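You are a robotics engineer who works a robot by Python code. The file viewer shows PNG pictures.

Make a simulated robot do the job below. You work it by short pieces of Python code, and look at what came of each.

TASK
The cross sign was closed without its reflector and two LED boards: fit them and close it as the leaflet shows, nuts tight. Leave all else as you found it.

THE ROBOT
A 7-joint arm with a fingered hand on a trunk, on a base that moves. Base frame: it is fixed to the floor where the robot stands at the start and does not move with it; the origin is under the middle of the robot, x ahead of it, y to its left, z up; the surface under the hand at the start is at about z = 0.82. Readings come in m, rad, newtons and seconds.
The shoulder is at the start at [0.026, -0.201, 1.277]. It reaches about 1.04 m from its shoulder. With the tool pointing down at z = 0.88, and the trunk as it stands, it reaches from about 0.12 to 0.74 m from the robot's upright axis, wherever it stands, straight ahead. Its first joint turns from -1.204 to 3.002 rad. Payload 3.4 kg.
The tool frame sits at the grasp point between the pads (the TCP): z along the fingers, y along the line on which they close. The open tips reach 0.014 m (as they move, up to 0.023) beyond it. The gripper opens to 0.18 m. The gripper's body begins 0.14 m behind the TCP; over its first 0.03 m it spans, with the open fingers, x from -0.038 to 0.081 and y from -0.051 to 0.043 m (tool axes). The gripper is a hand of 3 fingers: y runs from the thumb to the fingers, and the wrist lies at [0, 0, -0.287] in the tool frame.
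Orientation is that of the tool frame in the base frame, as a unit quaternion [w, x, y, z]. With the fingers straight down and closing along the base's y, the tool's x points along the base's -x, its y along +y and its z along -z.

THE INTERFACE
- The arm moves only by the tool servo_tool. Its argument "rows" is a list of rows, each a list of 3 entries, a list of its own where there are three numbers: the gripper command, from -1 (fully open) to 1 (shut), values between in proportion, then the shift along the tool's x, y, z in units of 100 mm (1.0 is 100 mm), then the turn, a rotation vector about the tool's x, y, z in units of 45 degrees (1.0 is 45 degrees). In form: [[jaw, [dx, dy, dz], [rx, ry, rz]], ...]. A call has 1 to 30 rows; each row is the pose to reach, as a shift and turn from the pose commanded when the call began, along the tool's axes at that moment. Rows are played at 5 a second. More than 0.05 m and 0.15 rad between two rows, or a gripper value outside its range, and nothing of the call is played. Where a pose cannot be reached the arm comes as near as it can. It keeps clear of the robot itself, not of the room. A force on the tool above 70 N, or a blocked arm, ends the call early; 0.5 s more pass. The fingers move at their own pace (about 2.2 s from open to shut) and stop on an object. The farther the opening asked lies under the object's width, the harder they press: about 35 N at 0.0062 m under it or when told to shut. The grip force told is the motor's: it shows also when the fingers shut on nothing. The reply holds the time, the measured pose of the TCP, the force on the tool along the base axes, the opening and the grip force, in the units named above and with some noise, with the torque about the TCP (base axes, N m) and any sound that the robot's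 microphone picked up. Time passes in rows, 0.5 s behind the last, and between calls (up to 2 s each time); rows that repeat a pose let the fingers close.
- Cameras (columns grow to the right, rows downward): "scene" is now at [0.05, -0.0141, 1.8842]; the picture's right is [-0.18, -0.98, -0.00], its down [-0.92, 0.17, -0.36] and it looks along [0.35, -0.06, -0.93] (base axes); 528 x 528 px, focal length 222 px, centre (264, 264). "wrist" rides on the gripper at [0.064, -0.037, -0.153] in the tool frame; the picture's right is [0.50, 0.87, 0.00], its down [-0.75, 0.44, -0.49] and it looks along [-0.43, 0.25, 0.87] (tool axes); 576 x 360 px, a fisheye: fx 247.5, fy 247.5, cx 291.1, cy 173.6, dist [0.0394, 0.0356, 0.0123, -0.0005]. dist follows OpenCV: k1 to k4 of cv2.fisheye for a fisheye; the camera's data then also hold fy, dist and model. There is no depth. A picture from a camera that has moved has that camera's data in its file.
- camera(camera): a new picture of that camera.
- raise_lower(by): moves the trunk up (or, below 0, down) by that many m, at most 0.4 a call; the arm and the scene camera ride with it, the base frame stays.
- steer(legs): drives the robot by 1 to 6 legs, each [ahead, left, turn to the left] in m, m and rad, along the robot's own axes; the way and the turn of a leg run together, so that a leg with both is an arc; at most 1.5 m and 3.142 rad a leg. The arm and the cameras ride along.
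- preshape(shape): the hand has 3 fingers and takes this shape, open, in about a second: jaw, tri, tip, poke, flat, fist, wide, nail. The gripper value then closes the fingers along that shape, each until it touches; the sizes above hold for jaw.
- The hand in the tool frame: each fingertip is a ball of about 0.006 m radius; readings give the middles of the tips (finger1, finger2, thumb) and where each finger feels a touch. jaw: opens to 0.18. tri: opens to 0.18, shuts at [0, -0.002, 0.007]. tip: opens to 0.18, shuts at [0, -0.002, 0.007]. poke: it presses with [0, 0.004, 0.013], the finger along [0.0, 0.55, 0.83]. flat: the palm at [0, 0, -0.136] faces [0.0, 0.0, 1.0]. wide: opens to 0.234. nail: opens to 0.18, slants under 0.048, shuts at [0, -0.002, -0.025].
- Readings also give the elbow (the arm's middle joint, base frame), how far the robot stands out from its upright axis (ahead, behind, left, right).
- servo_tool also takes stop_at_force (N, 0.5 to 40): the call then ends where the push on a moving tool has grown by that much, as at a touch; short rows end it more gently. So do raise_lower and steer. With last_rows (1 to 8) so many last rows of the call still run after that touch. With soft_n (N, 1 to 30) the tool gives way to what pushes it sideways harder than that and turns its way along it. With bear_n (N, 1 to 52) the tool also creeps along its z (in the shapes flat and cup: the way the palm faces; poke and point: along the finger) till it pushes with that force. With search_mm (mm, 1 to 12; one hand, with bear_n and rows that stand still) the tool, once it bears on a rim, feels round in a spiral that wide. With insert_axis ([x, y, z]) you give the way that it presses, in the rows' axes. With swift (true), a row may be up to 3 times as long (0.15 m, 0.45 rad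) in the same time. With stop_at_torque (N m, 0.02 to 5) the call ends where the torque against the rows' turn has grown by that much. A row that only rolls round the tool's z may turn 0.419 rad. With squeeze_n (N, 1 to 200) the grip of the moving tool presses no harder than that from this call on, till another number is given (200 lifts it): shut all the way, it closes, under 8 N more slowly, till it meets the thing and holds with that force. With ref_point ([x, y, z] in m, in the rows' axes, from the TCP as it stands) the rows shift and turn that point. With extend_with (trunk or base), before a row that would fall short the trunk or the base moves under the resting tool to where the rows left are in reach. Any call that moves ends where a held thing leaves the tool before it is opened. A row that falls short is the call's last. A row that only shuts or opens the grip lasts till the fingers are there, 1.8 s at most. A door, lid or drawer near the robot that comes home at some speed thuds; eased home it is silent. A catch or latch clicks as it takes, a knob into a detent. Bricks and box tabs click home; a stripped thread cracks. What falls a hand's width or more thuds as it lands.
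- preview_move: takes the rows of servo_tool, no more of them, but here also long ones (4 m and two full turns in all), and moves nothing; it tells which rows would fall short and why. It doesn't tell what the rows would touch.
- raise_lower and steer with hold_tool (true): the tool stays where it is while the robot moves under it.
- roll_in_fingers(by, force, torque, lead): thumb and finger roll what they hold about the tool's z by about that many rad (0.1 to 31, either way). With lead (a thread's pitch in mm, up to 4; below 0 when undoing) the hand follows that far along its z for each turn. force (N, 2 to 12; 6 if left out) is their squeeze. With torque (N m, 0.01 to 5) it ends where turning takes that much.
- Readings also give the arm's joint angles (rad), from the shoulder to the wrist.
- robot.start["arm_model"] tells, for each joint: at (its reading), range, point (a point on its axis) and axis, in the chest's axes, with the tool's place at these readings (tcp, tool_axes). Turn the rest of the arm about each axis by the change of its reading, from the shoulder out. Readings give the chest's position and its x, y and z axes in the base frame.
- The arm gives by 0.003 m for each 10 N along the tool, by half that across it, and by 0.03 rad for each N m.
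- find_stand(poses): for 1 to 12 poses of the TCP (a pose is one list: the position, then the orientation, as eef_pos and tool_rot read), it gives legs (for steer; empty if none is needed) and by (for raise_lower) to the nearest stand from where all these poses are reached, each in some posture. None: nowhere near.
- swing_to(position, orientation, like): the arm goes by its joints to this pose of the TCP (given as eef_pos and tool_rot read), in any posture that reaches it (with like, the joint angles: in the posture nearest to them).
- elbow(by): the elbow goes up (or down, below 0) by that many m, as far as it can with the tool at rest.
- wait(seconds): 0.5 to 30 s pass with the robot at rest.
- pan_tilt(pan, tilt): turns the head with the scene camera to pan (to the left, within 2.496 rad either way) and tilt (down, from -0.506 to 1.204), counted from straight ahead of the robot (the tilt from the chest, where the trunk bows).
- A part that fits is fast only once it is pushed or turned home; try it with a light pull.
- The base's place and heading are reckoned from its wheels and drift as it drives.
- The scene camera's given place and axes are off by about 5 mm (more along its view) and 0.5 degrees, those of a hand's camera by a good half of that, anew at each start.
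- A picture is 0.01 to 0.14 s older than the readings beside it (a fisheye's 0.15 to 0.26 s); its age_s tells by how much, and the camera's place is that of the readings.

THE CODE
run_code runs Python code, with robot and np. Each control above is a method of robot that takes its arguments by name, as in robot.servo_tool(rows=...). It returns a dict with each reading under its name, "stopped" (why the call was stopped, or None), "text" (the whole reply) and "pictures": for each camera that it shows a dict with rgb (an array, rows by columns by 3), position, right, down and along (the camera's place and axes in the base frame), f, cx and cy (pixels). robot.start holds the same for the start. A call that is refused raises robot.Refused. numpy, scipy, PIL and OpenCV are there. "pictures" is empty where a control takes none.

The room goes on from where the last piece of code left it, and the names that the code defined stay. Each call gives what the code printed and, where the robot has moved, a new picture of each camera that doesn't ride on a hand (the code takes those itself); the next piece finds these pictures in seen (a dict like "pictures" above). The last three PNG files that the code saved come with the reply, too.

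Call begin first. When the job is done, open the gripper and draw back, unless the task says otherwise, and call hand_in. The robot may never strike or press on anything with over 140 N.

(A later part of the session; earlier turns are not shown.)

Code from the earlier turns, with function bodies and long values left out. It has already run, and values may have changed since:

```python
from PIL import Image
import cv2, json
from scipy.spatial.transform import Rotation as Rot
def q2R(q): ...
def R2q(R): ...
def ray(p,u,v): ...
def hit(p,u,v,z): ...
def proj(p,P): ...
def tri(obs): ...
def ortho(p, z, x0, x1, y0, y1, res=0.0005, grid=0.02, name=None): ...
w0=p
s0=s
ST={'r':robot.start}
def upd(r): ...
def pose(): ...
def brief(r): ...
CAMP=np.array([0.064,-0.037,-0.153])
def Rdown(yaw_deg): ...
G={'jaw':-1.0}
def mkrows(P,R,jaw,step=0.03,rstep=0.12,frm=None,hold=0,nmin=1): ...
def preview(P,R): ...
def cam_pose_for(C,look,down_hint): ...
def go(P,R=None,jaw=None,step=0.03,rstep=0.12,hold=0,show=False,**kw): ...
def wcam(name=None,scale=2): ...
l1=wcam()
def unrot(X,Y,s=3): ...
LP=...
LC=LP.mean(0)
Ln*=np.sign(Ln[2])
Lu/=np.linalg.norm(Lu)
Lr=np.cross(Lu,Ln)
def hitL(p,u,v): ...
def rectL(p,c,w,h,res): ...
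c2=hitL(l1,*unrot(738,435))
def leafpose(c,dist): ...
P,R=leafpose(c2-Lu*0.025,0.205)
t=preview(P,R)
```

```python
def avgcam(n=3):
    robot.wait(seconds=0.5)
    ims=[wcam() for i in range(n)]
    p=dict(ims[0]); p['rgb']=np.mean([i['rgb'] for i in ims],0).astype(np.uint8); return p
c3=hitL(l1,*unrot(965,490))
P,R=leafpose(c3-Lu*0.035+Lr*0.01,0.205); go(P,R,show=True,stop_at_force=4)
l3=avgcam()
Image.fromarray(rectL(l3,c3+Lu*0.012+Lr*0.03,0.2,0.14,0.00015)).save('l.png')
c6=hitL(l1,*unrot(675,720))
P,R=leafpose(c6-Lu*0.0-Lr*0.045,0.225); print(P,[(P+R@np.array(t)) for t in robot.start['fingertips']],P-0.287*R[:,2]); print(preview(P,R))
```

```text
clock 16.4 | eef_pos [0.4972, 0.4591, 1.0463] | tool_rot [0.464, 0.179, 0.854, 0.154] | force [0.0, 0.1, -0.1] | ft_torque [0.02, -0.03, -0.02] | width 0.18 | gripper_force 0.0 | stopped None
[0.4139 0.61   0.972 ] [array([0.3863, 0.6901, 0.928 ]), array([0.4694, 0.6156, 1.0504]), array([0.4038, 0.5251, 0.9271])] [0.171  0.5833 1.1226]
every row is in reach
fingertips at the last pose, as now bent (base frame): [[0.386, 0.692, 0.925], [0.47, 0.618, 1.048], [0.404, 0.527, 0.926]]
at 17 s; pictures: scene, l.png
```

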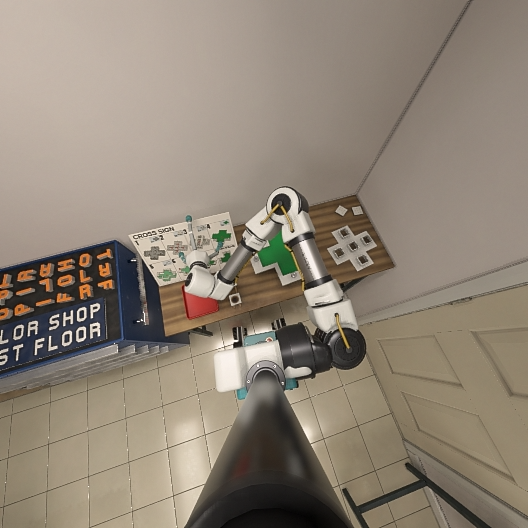

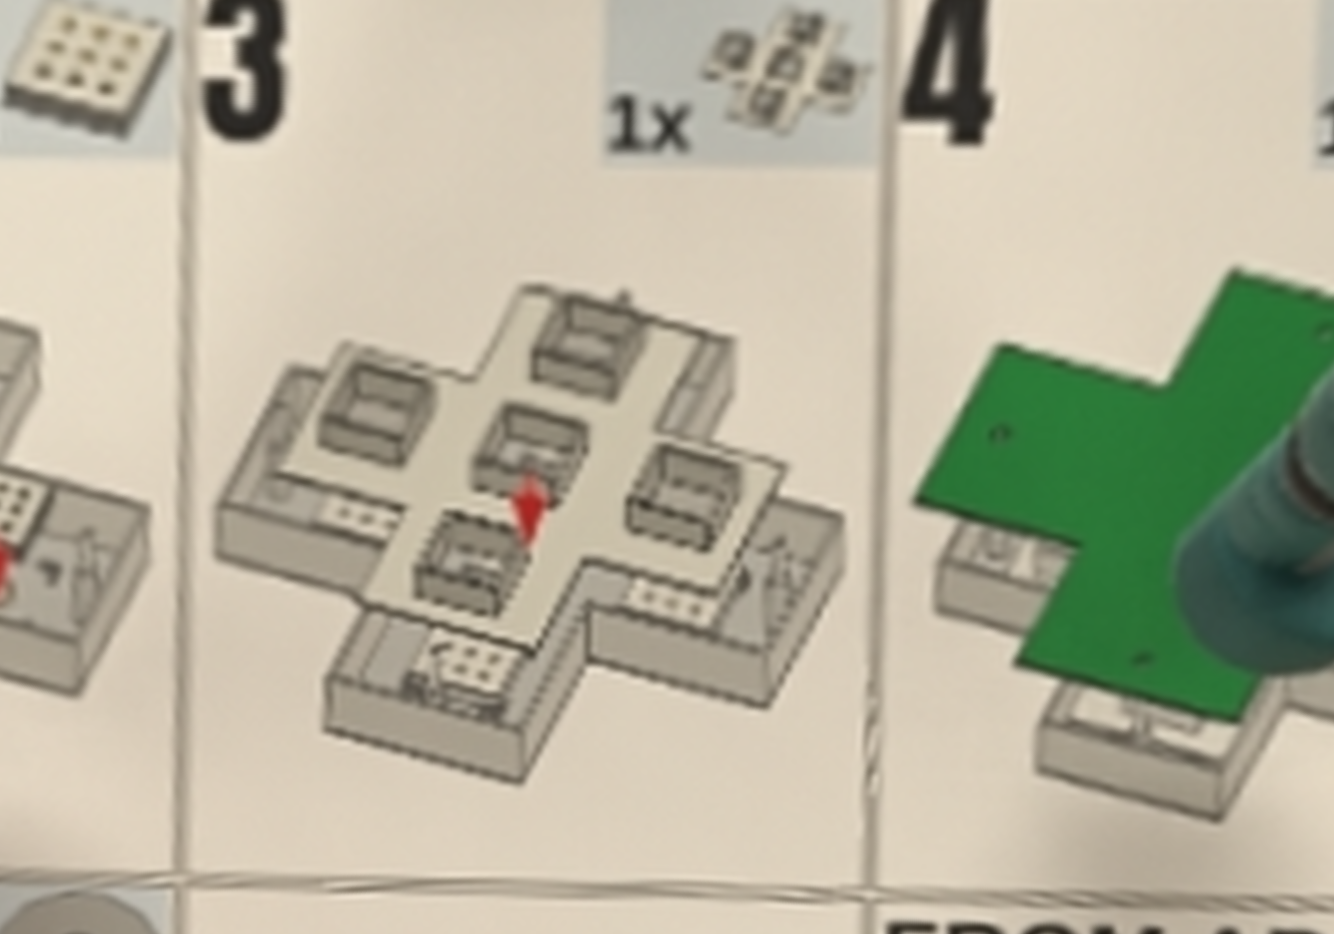

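```python
p0,Rc=pose()
go(p0+Ln*0.08,Rc)
print(preview([0.32,0.38,0.93],Rdown(0)))
go([0.34,0.40,1.03],Rdown(0),show=True)
go([0.33,0.38,0.92],Rdown(0),show=True,stop_at_force=5)
a1=avgcam()
Image.fromarray(a1['rgb'][::-1,::-1]).resize((1728,1080),Image.LANCZOS).save('w.png')
ortho(a1,0.835,0.2,0.45,0.25,0.5,res=0.00025,grid=0.02,name='o1.png')
```

```text
every row is in reach
fingertips at the last pose, as now bent (base frame): [[0.236, 0.428, 0.926], [0.402, 0.428, 0.925], [0.318, 0.284, 0.927]]
clock 20.6 | eef_pos [0.34, 0.4018, 1.0339] | tool_rot [-0.003, 0.002, 1.0, 0.0] | force [-0.3, -0.2, -0.2] | ft_torque [0.0, 0.01, 0.0] | width 0.18 | gripper_force 0.2 | stopped None
clock 25.9 | eef_pos [0.3298, 0.3802, 0.9183] | tool_rot [0.0, 0.003, 1.0, -0.002] | force [-0.5, 0.5, 0.1] | ft_torque [-0.01, -0.02, 0.03] | width 0.18 | gripper_force 0.1 | stopped None
at 26 s; pictures: scene, w.png, o1.png
```

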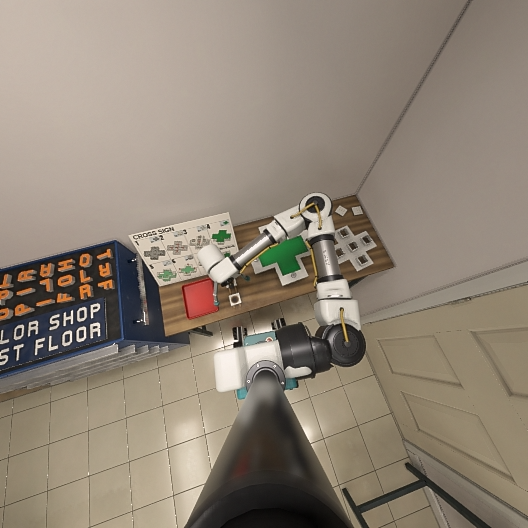

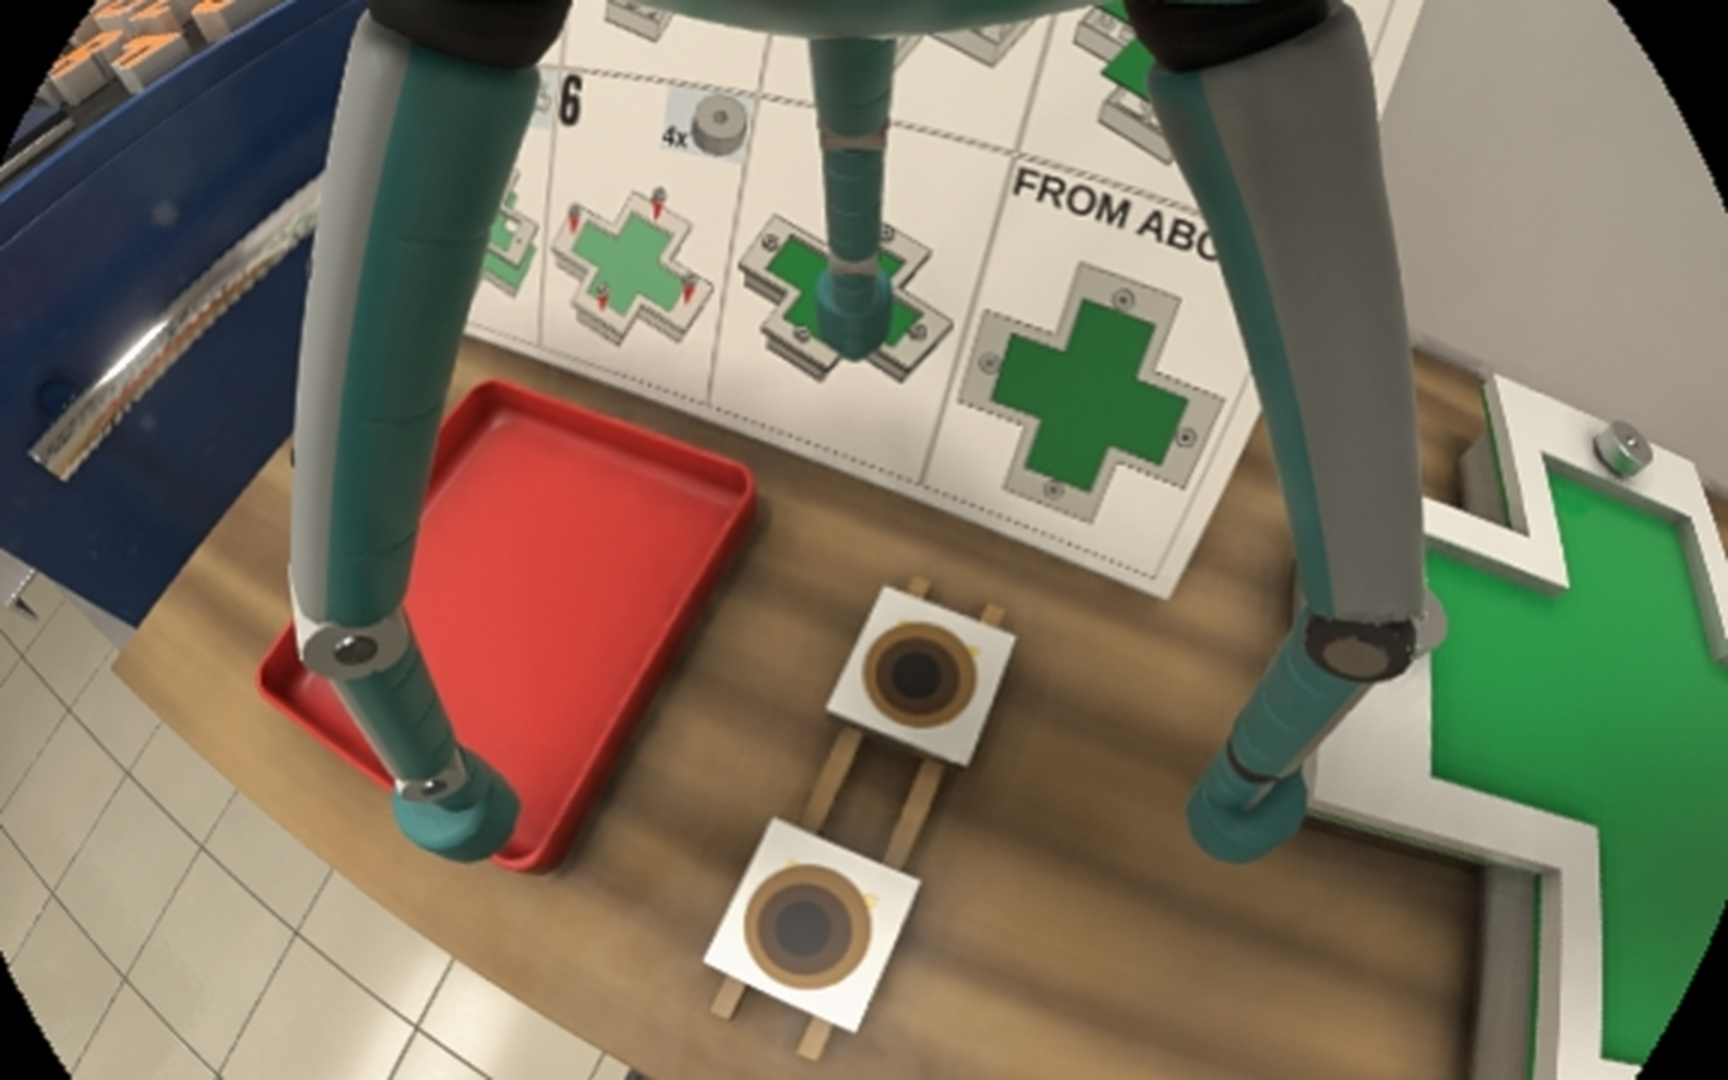

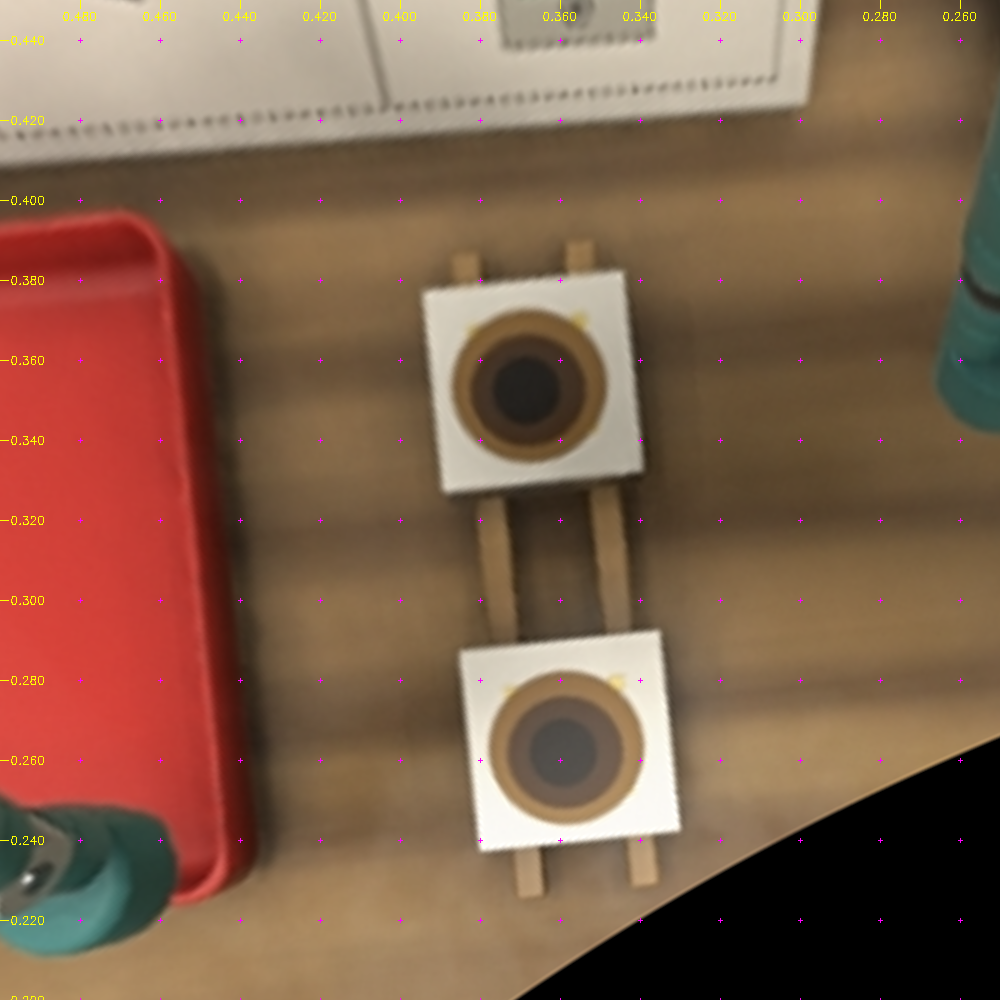

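```python
go([0.32,0.36,1.02],Rdown(0))
go([0.40,0.15,1.05],Rdown(0),show=True)
def grip(j,n=1,**kw):
    G['jaw']=j
    return upd(robot.servo_tool(rows=[[float(j),[0,0,0],[0,0,0]]]*n,**kw))
TIPS={}
for sh in ['jaw','tip','nail','wide']:
    r=upd(robot.preshape(shape=sh)); print(sh,r['width'],r['fingertips'])
    for j in [-0.5,0.0,0.5,0.7,0.85]:
        r=grip(j,2); print('  ',j,r['width'],r['fingertips']); TIPS[(sh,j)]=(r['width'],r['fingertips'])
        if j==0.7 and sh in('tip','nail'): wcam('w_%s.png'%sh)
r=upd(robot.preshape(shape='wide')); G['jaw']=-1; print(r['text'])
wcam('w_wide.png')
```

```text
clock 30.0 | eef_pos [0.4011, 0.1498, 1.0503] | tool_rot [0.0, -0.002, 1.0, 0.0] | force [0.2, 0.7, 0.0] | ft_torque [0.0, -0.01, -0.01] | width 0.18 | gripper_force 0.0 | stopped None
jaw 0.18 [[0.0822, 0.048, 0.0072], [-0.0834, 0.0476, 0.0064], [0.0002, -0.0963, 0.0071]]
   -0.5 0.135 [[0.0644, 0.0364, 0.0063], [-0.064, 0.0377, 0.0071], [-0.0004, -0.0739, 0.0069]]
   0.0 0.0896 [[0.0435, 0.0257, 0.0063], [-0.0445, 0.0256, 0.0068], [0.0005, -0.0508, 0.0071]]
   0.5 0.0449 [[0.025, 0.0144, 0.0075], [-0.0248, 0.0146, 0.0067], [0.0, -0.0298, 0.0078]]
   0.7 0.0273 [[0.0164, 0.0098, 0.0075], [-0.0168, 0.0099, 0.007], [-0.0003, -0.0207, 0.0072]]
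   0.85 0.0143 [[0.01, 0.0065, 0.0071], [-0.0109, 0.0065, 0.0074], [0.0005, -0.0132, 0.0071]]
tip 0.1789 [[0.0831, 0.0486, 0.0078], [-0.0832, 0.0483, 0.0063], [-0.0001, -0.0956, 0.0074]]
   -0.5 0.1344 [[0.0628, 0.0376, 0.0068], [-0.064, 0.0364, 0.007], [0.0005, -0.0741, 0.0074]]
   0.0 0.0895 [[0.0446, 0.0263, 0.0059], [-0.0437, 0.0268, 0.0065], [-0.0001, -0.0515, 0.007]]
   0.5 0.0433 [[0.0251, 0.0138, 0.0075], [-0.0246, 0.0134, 0.0074], [0.0003, -0.0287, 0.0064]]
   0.7 0.0267 [[0.017, 0.0101, 0.0076], [-0.0175, 0.0095, 0.0072], [0.0005, -0.0201, 0.007]]
   0.85 0.0138 [[0.012, 0.0074, 0.007], [-0.0113, 0.0059, 0.0075], [-0.0006, -0.0132, 0.007]]
nail 0.1777 [[0.0826, 0.0485, 0.0074], [-0.0838, 0.0489, 0.0071], [0.0004, -0.0959, 0.0065]]
   -0.5 0.1327 [[0.0641, 0.0366, 0.0069], [-0.0635, 0.0369, 0.0072], [0.0003, -0.0739, 0.0059]]
   0.0 0.0892 [[0.0452, 0.0256, 0.0079], [-0.0444, 0.0252, 0.007], [-0.0006, -0.0505, 0.0069]]
   0.5 0.0447 [[0.0245, 0.0135, -0.0252], [-0.025, 0.014, -0.0249], [0.0007, -0.029, -0.0248]]
   0.7 0.0268 [[0.0181, 0.0094, -0.0251], [-0.018, 0.0091, -0.0251], [-0.0007, -0.0202, -0.0253]]
   0.85 0.0132 [[0.0104, 0.0062, -0.0254], [-0.0107, 0.0061, -0.025], [0.0002, -0.0128, -0.025]]
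wide 0.233 [[0.1053, 0.0615, -0.0096], [-0.1068, 0.0617, -0.0104], [0.0001, -0.1241, -0.009]]
   -0.5 0.1752 [[0.0823, 0.0479, 0.0062], [-0.0809, 0.0467, 0.0074], [-0.0004, -0.0936, 0.0066]]
   0.0 0.1165 [[0.0563, 0.0322, 0.0066], [-0.0559, 0.0313, 0.0069], [0.0002, -0.0648, 0.0073]]
   0.5 0.0587 [[0.0302, 0.0183, 0.0074], [-0.0294, 0.0186, 0.0064], [0.0, -0.0348, 0.0072]]
   0.7 0.0352 [[0.0197, 0.0111, 0.0077], [-0.0217, 0.0126, 0.0068], [0.0003, -0.024, 0.007]]
   0.85 0.0172 [[0.0117, 0.0068, 0.0064], [-0.0111, 0.007, 0.0079], [0.0001, -0.0148, 0.0065]]
clock: 62.3
eef_pos: [0.4011, 0.1498, 1.0502]
tool_rot: [0.001, -0.002, 1.0, -0.001]
force: [-0.1, 0.3, -0.2]
ft_torque: [-0.01, -0.02, 0.01]
width: 0.0855
gripper_force: 0.1
shape: wide
fingertips: [[0.042, 0.0237, 0.0076], [-0.0418, 0.0235, 0.0083], [0.0001, -0.0498, 0.0067]]
joint angles: [1.897, 0.82, -1.665, 2.325, 1.805, -1.529, -0.089]
elbow: [0.2677, -0.189, 1.3488]
trunk travel left (down, up): [-0.373, 0.169]
robot x, y, heading: [-0.0307, 0.2715, -0.003]
stands out: [0.506, 0.273, 0.26, 0.537]
chest position: [-0.019, 0.2661, 1.2671]
chest axes: [[0.9996, -0.0039, -0.0273], [0.004, 1.0, 0.004], [0.0273, -0.0041, 0.9996]]
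head pan, tilt: [-0.183, 1.201]
at 62 s; pictures: scene, w_tip.png, w_nail.png, w_wide.png
```

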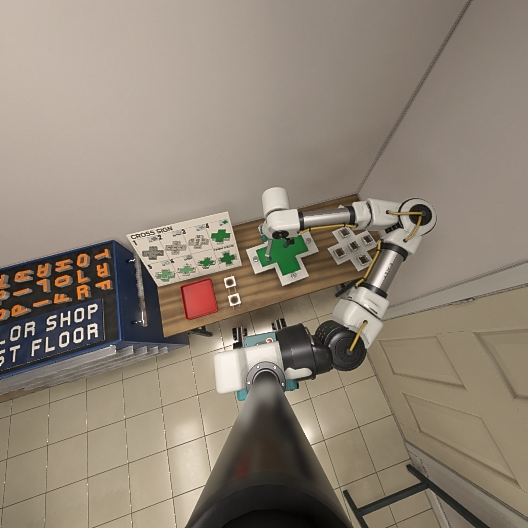

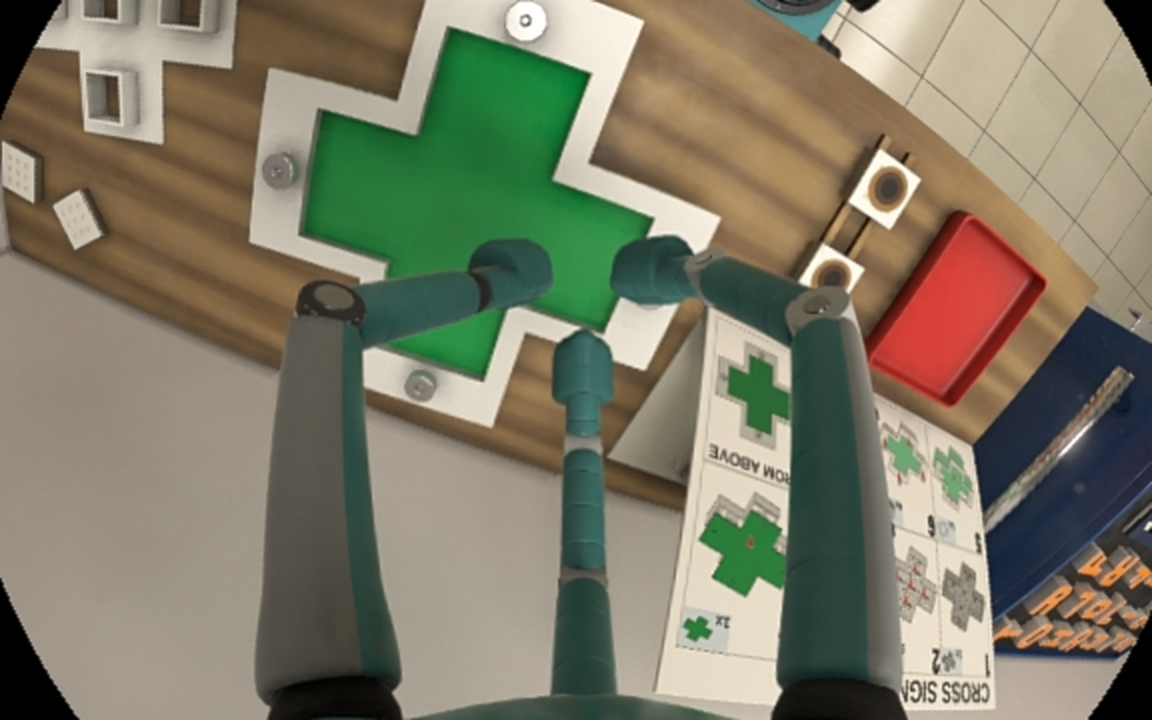

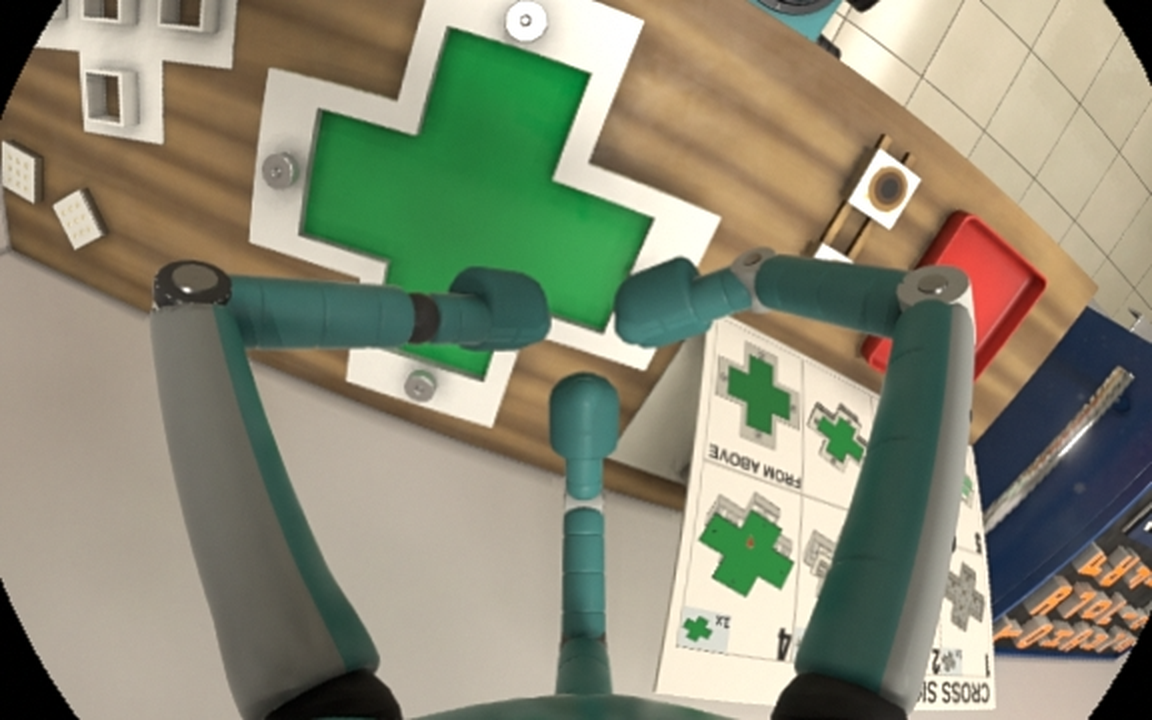

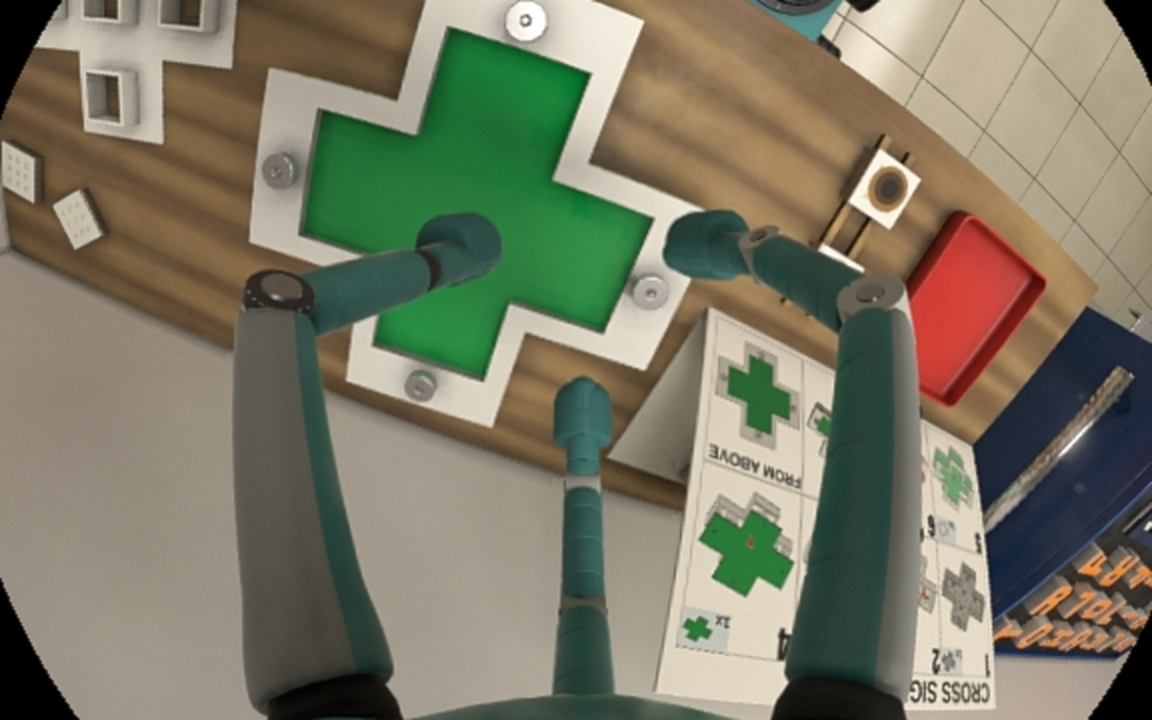

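```python
r=upd(robot.preshape(shape='jaw')); grip(-1,3)
def snap(n=2):
    r=upd(robot.wait(seconds=0.5))
    ims=[wcam() for i in range(n)]
    p=dict(ims[0]); p['rgb']=np.mean([i['rgb'] for i in ims],0).round().astype(np.uint8)
    p['position']=np.mean([i['position'] for i in ims],0)
    p['tcp']=np.array(r['eef_pos']); p['R']=q2R(r['tool_rot']); p['tips']=np.array(r['fingertips'])
    return p
V=[]
for yaw,xy,z in [(0,(0.46,0.09),1.0),(-60,(0.46,0.09),1.0),(-120,(0.46,0.09),1.0),(-60,(0.42,0.12),0.93),(0,(0.46,0.09),0.93),(60,(0.46,0.09),0.95),(120,(0.46,0.09),1.0)]:
    r=go([xy[0],xy[1],z],Rdown(yaw),rstep=0.14); p=snap(); V.append(p); print(yaw,brief(ST['r']),ST['r']['elbow'],ST['r']['joint angles'])
im=np.vstack([np.hstack([v['rgb'] for v in V[:3]]),np.hstack([v['rgb'] for v in V[3:6]]),np.hstack([V[6]['rgb']]*3)])
Image.fromarray(im).save('w.png')
```

```text
0 clock 67.0 | eef_pos [0.4575, 0.0913, 1.0015] | tool_rot [0.0, 0.002, 1.0, 0.0] | force [0.4, -0.5, 0.6] | ft_torque [-0.01, 0.0, 0.03] | width 0.1788 | gripper_force 0.1 | stopped None [0.2545, -0.2141, 1.3135] [1.792, 0.901, -1.73, 2.187, 1.663, -1.501, -0.298]
-60 clock 69.7 | eef_pos [0.4619, 0.0896, 0.9995] | tool_rot [-0.002, 0.499, 0.866, 0.002] | force [0.1, 0.5, 1.2] | ft_torque [0.04, 0.0, 0.02] | width 0.1788 | gripper_force 0.1 | stopped None [0.2548, -0.2131, 1.3169] [1.775, 0.899, -1.74, 2.173, 1.648, -1.485, 0.731]
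-120 clock 72.4 | eef_pos [0.4608, 0.0913, 0.9991] | tool_rot [0.001, 0.866, 0.5, 0.001] | force [-0.8, 0.2, 0.1] | ft_torque [0.01, 0.0, 0.0] | width 0.1788 | gripper_force 0.1 | stopped None [0.2584, -0.2118, 1.3212] [1.773, 0.899, -1.742, 2.182, 1.639, -1.487, 1.791]
-60 clock 74.9 | eef_pos [0.4193, 0.1198, 0.9307] | tool_rot [0.0, 0.5, 0.866, -0.001] | force [-0.1, 1.2, -0.2] | ft_torque [0.02, -0.01, 0.01] | width 0.1788 | gripper_force 0.1 | stopped None [0.265, -0.2045, 1.2894] [1.674, 0.873, -1.834, 2.293, 1.473, -1.391, 0.897]
0 clock 77.6 | eef_pos [0.4601, 0.0884, 0.931] | tool_rot [-0.002, 0.002, 1.0, 0.001] | force [0.2, 0.1, 0.5] | ft_torque [0.0, -0.01, 0.02] | width 0.1788 | gripper_force 0.1 | stopped None [0.2626, -0.2099, 1.2951] [1.684, 0.887, -1.85, 2.161, 1.504, -1.37, -0.3]
60 clock 80.3 | eef_pos [0.4609, 0.0914, 0.9489] | tool_rot [-0.001, -0.5, 0.866, 0.001] | force [0.1, -0.8, 0.1] | ft_torque [0.03, -0.04, 0.0] | width 0.1788 | gripper_force 0.0 | stopped None [0.2622, -0.208, 1.3038] [1.707, 0.887, -1.824, 2.171, 1.538, -1.4, -1.344]
120 clock 83.0 | eef_pos [0.458, 0.0898, 0.9996] | tool_rot [0.0, 0.867, -0.498, 0.003] | force [0.0, -0.7, -1.0] | ft_torque [0.01, -0.02, -0.01] | width 0.1788 | gripper_force 0.0 | stopped None [0.2536, -0.212, 1.33] [1.749, 0.899, -1.761, 2.185, 1.606, -1.468, -2.398]
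at 83 s; pictures: scene, w.png
```

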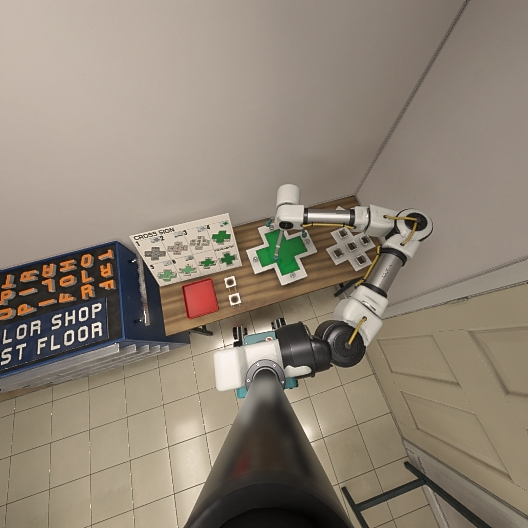

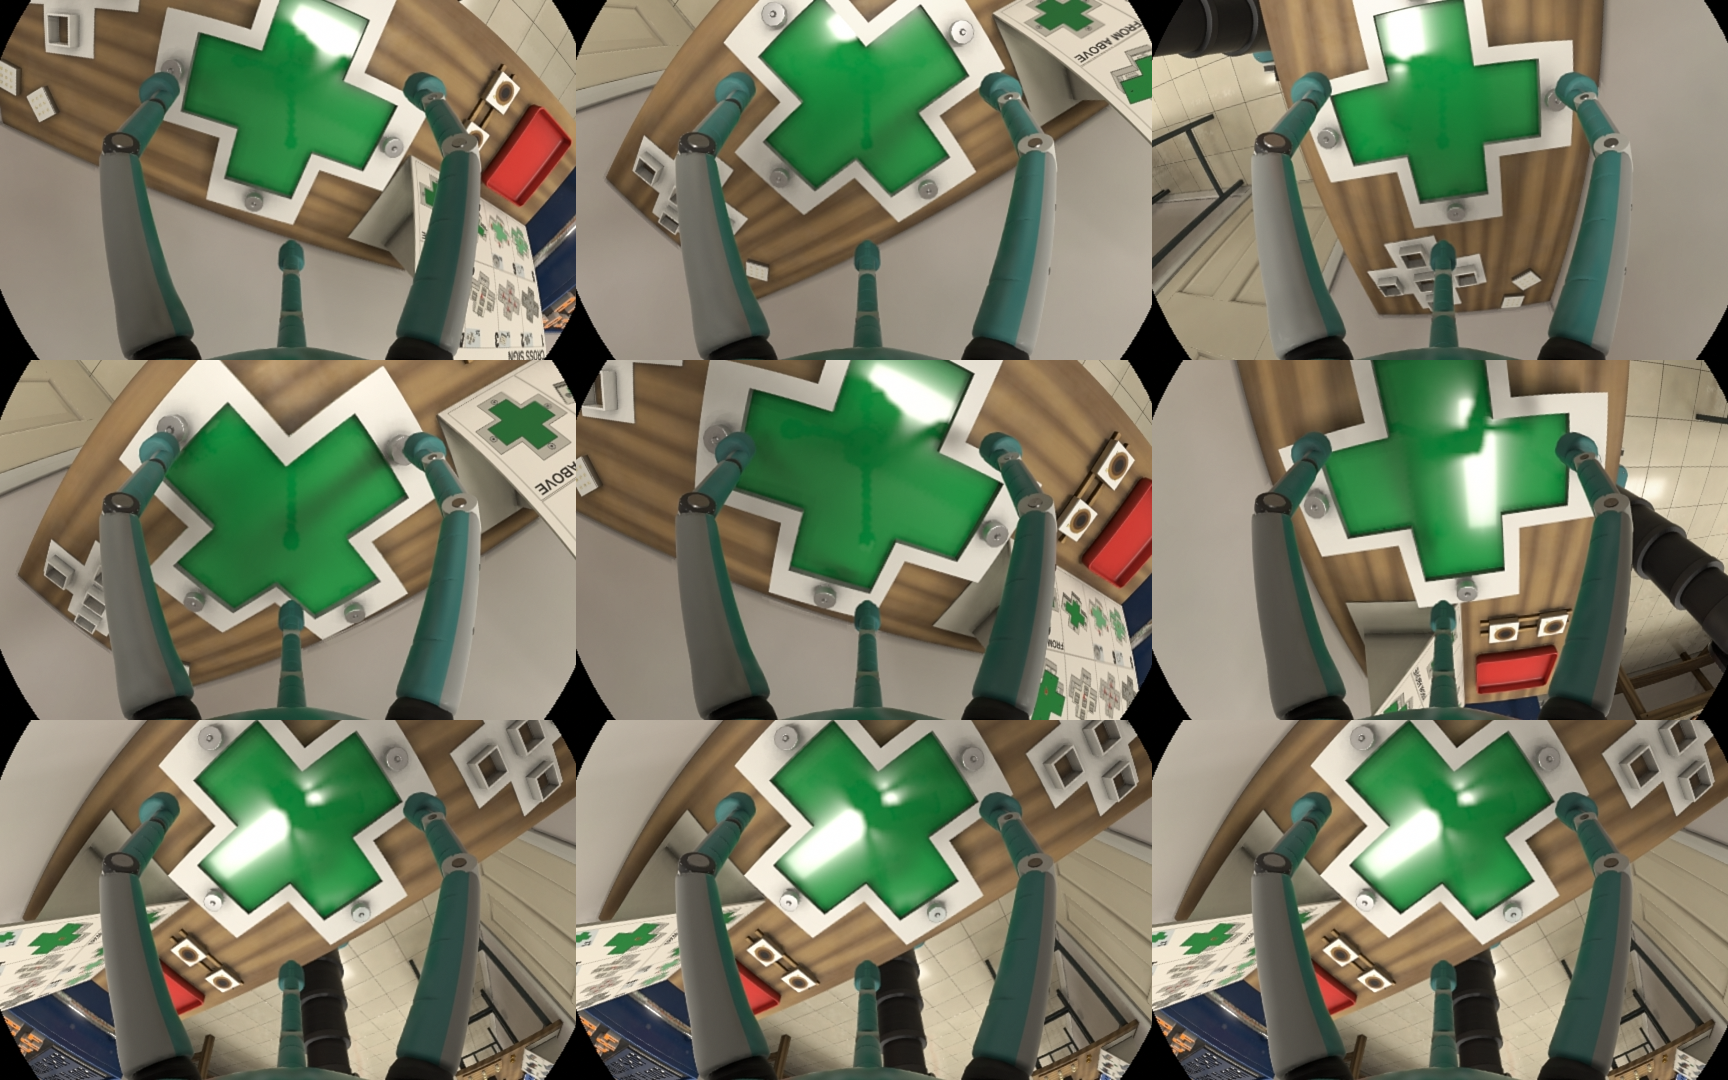

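```python
from scipy.optimize import least_squares
from scipy.ndimage import map_coordinates, gaussian_filter
# finger mask (jaw open)
def poly_mask(polys):
    m=np.zeros((360,576),np.uint8)
    for pl in polys: cv2.fillPoly(m,[np.array([unrot(*q) for q in pl]).round().astype(np.int32)],1)
    return cv2.dilate(m,np.ones((7,7),np.uint8))>0
MASK_OPEN=poly_mask([[(370,0),(570,0),(540,100),(410,610),(460,740),(520,790),(510,850),(460,865),(395,830),(390,780),(300,660),(290,580),(320,200)],
 [(1125,0),(1345,0),(1400,200),(1425,620),(1410,670),(1305,780),(1305,835),(1240,865),(1185,830),(1190,785),(1305,630),(1290,520),(1145,80)],
 [(570,0),(1125,0),(900,40),(885,260),(895,330),(855,365),(815,330),(825,260),(805,40)]])
def cross_poly(a,L):
    return np.array([(L,-a),(L,a),(a,a),(a,L),(-a,L),(-a,a),(-L,a),(-L,-a),(-a,-a),(-a,-L),(a,-L),(a,-a)],float)
def R2(t): return np.array([[np.cos(t),-np.sin(t)],[np.sin(t),np.cos(t)]])
def samples(poly,n=6,marg=0.12):
    pts=[];nr=[]
    for i in range(len(poly)):
        A=poly[i];B=poly[(i+1)%len(poly)];d=(B-A)/np.linalg.norm(B-A)
        for t in np.linspace(marg,1-marg,n): pts.append(A+(B-A)*t); nr.append([d[1],-d[0]])
    return np.array(pts),np.array(nr)
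def place(pts,x,y,t,z):
    q=pts@R2(t).T+[x,y]; return np.c_[q,np.full(len(q),z)]
CAL=np.zeros(6)
def fixcam(p,c=None,d=None):
    c=CAL if c is None else c
    M=np.stack([p['right'],p['down'],p['along']],1); U,_,Vt=np.linalg.svd(M); M=U@Vt
    q=dict(p); pos=p['position']+M@c[:3]; M=M@Rot.from_rotvec(c[3:]).as_matrix()
    if d is not None: pos=pos+d[:3]; M=Rot.from_rotvec(d[3:]).as_matrix()@M
    q['position']=pos; q['right'],q['down'],q['along']=M.T
    return q
def lum(p,ch=None):
    g=p['rgb'].astype(float)
    return gaussian_filter(g.min(2) if ch is None else g@np.array(ch),0.5)
def find_edges(p,P,Nw,sign,rng=6,mask=None,thr=8,ch=None):
    # sign=-1: gets darker along the normal
    uv=proj(p,P); uv2=proj(p,P+Nw*0.001); T=np.cross(Nw,[0,0,1.]); ut=proj(p,P+T*0.001)-uv
    ut/=np.linalg.norm(ut,axis=1,keepdims=True); n=np.c_[ut[:,1],-ut[:,0]]; n*=np.sign(((uv2-uv)*n).sum(1))[:,None]
    g=lum(p,ch); s=np.arange(-rng,rng+0.01,0.25)
    prof=0
    for k in (-1.5,0,1.5):
        q=uv[:,None,:]+s[None,:,None]*n[:,None,:]+k*ut[:,None,:]
        prof=prof+map_coordinates(g,[q[...,1],q[...,0]],order=1,mode='nearest')/3
    gr=sign*np.gradient(gaussian_filter(prof,(0,2)),0.25,axis=1)
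    k=gr.argmax(1); ok=(k>1)&(k<len(s)-2); k=np.clip(k,1,len(s)-2); i=np.arange(len(k))
    a,b,c=gr[i,k-1],gr[i,k],gr[i,k+1]; off=s[k]+0.25*0.5*(a-c)/np.minimum(a-2*b+c,-1e-6)
    ok&=b>thr
    e=uv+off[:,None]*n
    ok&=(e[:,0]>4)&(e[:,0]<571)&(e[:,1]>4)&(e[:,1]<355)&(np.hypot(e[:,0]-291,e[:,1]-174)<310)
    if mask is not None:
        ok&=~mask[np.clip(e[:,1].round().astype(int),0,359),np.clip(e[:,0].round().astype(int),0,575)]
    return e,n,ok
def frame_model(m):
    x,y,t,z,a,L,a2,L2=m
    p1,n1=samples(cross_poly(a,L)); p2,n2=samples(cross_poly(a2,L2))
    P=place(np.vstack([p1,p2]),x,y,t,z); N=np.vstack([n1,-n2])@R2(t).T
    return P,np.c_[N,np.zeros(len(N))]
def draw(p,polys,scale=2,col=(255,0,0)):
    im=cv2.resize(p['rgb'],None,fx=scale,fy=scale,interpolation=cv2.INTER_CUBIC)
    for P in polys:
        Q=np.vstack([np.linspace(P[i],P[(i+1)%len(P)],8) for i in range(len(P))])
        uv=(proj(p,Q)+0.5)*scale-0.5
        cv2.polylines(im,[(uv*16).round().astype(np.int32)],True,col,1,cv2.LINE_AA,4)
    return im
o=[ortho(V[i],0.865,0.27,0.67,-0.12,0.28,res=0.0005,grid=0.04) for i in (0,6)]
Image.fromarray(np.hstack(o)).save('o1.png')
```

```text
at 83 s; pictures: o1.png
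```

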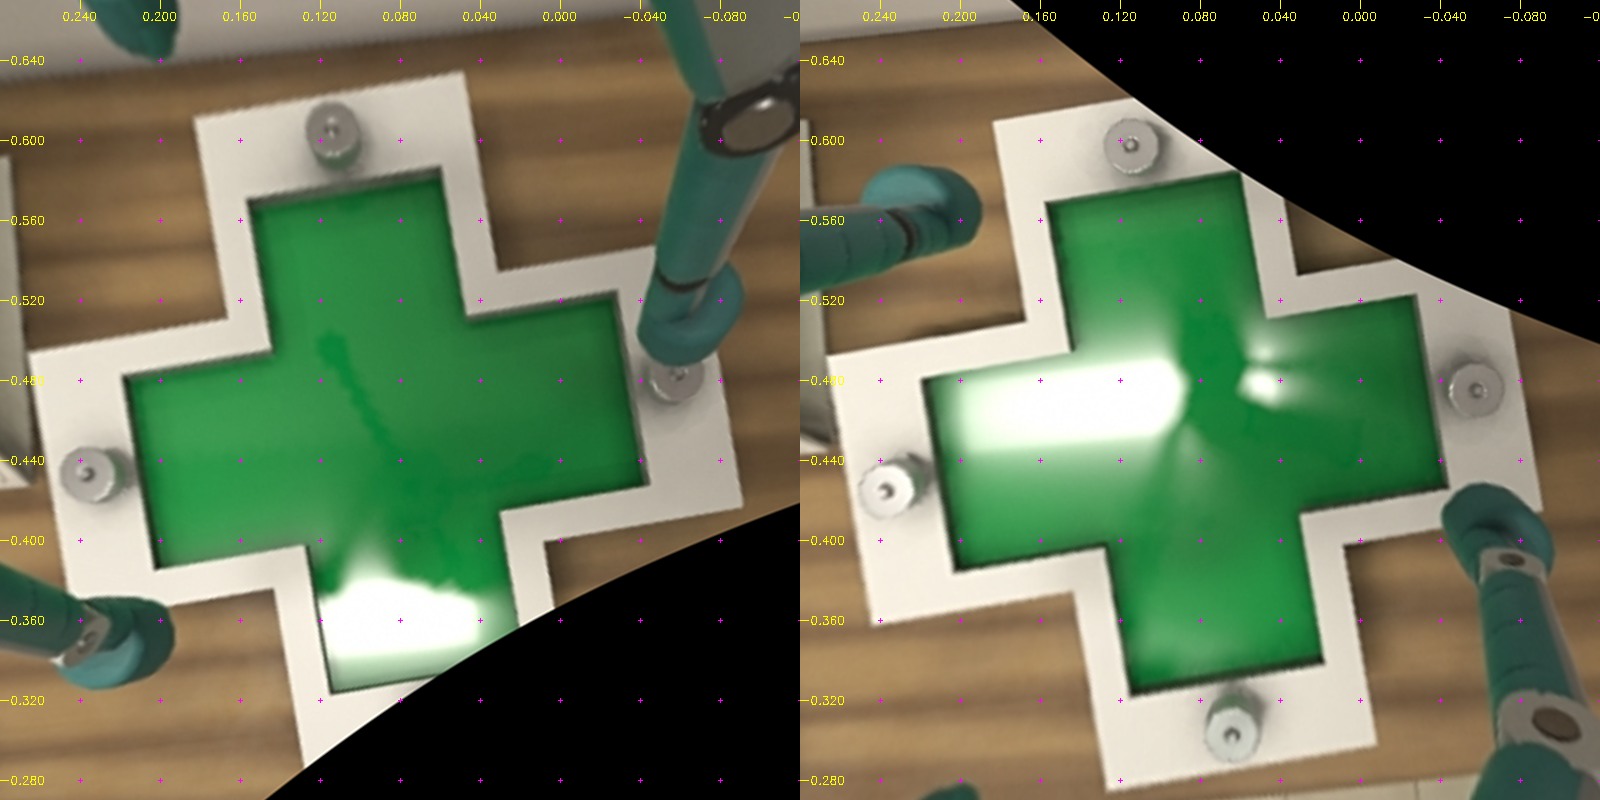

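```python
m=np.array([0.454,0.087,np.radians(9.5),0.865,0.068,0.168,0.049,0.125]); c=np.zeros(6); D=np.zeros((len(V),6))
for it,rng in enumerate([6,4,3,2.5]):
    P,N=frame_model(m)
    E=[find_edges(fixcam(v,c,D[i]),P,N,-1,rng=rng,mask=MASK_OPEN) for i,v in enumerate(V)]
    def res(z):
        P,N=frame_model(z[:8]); out=[]
        for i,v in enumerate(V):
            e,n,ok=E[i]; out.append(((proj(fixcam(v,z[8:14],z[14+6*i:20+6*i]),P)-e)*n).sum(1)[ok]/0.6)
        out.append(z[8:11]/0.004); out.append(z[11:14]/0.007)
        d=z[14:].reshape(-1,6); out.append((d[:,:3]/0.0002).ravel()); out.append((d[:,3:]/0.001).ravel())
        return np.concatenate(out)
    s=least_squares(res,np.r_[m,c,D.ravel()],loss='soft_l1',x_scale=0.001)
    m=s.x[:8];c=s.x[8:14];D=s.x[14:].reshape(-1,6)
    print(m,np.degrees(m[2]),c,np.median(np.abs(s.fun))*0.6,len(s.fun))
print(D); print(np.sqrt(np.diag(np.linalg.inv(s.jac.T@s.jac)))[:14])
CAL=c.copy(); SM=m.copy()
ims=[draw(fixcam(V[i]),[place(cross_poly(m[4],m[5]),*m[:4]),place(cross_poly(m[6],m[7]),*m[:4])]) for i in (3,5)]
Image.fromarray(np.vstack(ims)).save('w.png')
```

```text
[0.4543 0.0864 0.173  0.8682 0.0675 0.168  0.0489 0.1243] 9.91258591592413 [-0.0002 -0.0009 -0.0004 -0.0007  0.0032 -0.0032] 0.09354916011368443 865
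[0.4543 0.0864 0.173  0.8682 0.0675 0.168  0.0489 0.1242] 9.91180158104518 [-0.0002 -0.0009 -0.0004 -0.0006  0.0033 -0.0031] 0.08826748240014781 863
[0.4543 0.0864 0.1732 0.8682 0.0675 0.168  0.0489 0.1243] 9.921848337822913 [-0.0003 -0.0009 -0.0004 -0.0006  0.0034 -0.0032] 0.08858045880213766 863
[0.4543 0.0864 0.1732 0.8681 0.0676 0.168  0.0489 0.1243] 9.92249361854369 [-0.0003 -0.0009 -0.0004 -0.0006  0.0034 -0.0032] 0.08836152780012058 863
[[ 0.0002 -0.0002 -0.0001 -0.0017 -0.0016 -0.0004]
 [-0.0002  0.0002  0.      0.0019  0.001  -0.0003]
 [ 0.     -0.      0.0002 -0.0008 -0.0001  0.0005]
 [ 0.0001  0.     -0.0002 -0.      0.0002  0.001 ]
 [-0.0001 -0.     -0.      0.      0.0011 -0.0003]
 [ 0.0001  0.      0.0005  0.0009 -0.0003  0.    ]
 [-0.0002 -0.     -0.0001 -0.0005  0.0007 -0.0002]]
[0.0002 0.0002 0.0057 0.0042 0.0003 0.0007 0.0002 0.0005 0.0006 0.002  0.0035 0.001  0.003  0.005 ]
at 83 s; pictures: w.png
```

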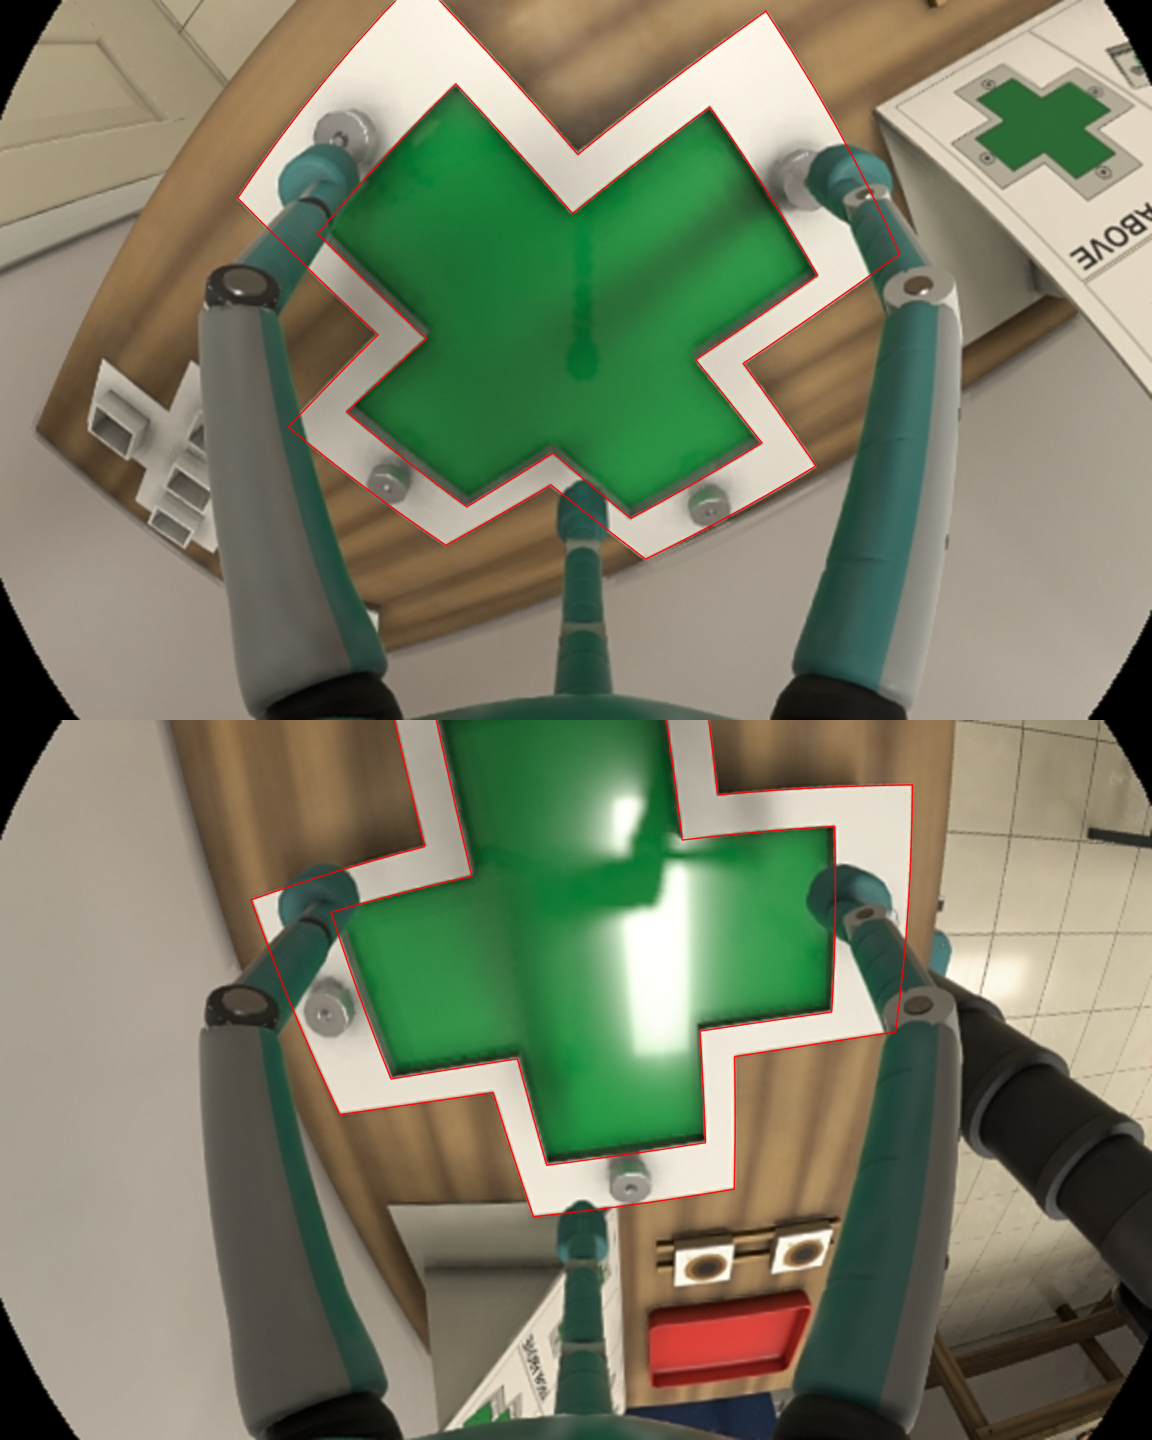

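```python
def S2W(u,v,z=0.0):
    q=R2(SM[2])@np.array([u,v])+SM[:2]; return np.array([q[0],q[1],z])
def patch(p,C,z,half=0.025,res=0.0002,t=0.0):
    s=np.arange(half,-half,-res); A,B=np.meshgrid(s,s,indexing='ij')
    q=np.stack([A,B],-1)@R2(t).T+np.array(C[:2])
    uv=proj(p,np.dstack([q,np.full(A.shape,z)])).astype(np.float32)
    im=np.ascontiguousarray(cv2.remap(p['rgb'],uv[...,0],uv[...,1],cv2.INTER_CUBIC))
    return im
rows_=[]
for k,(u,v) in enumerate([(0.144,0),(0,0.144),(-0.144,0),(0,-0.144)]):
    row=[]
    for vw in V:
        im=patch(fixcam(vw),S2W(u,v),0.882,t=SM[2]); cv2.circle(im,(125,125),65,(255,0,0),1); cv2.drawMarker(im,(125,125),(255,0,0),cv2.MARKER_CROSS,8); row.append(im)
    rows_.append(np.hstack(row))
Image.fromarray(np.vstack(rows_)).save('n.png')
go([0.44,0.05,1.0],Rdown(0),rstep=0.14)
go([0.44,-0.05,1.0],Rdown(-90),rstep=0.14); print(ST['r']['elbow'],ST['r']['stands out'])
b1=snap()
go([0.48,-0.17,0.98],Rdown(-90),rstep=0.14); print(ST['r']['elbow'],ST['r']['stands out'])
b2=snap()
Image.fromarray(b2['rgb']).resize((1728,1080),Image.LANCZOS).save('w.png')
ortho(fixcam(b2),0.82,0.22,0.78,-0.5,0.06,res=0.0005,grid=0.04,name='o1.png')
```

```text
[0.1539, -0.2824, 1.3074] [0.529, 0.273, 0.26, 0.631]
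[0.1299, -0.2904, 1.3002] [0.568, 0.273, 0.26, 0.641]
at 93 s; pictures: scene, n.png, w.png, o1.png
```

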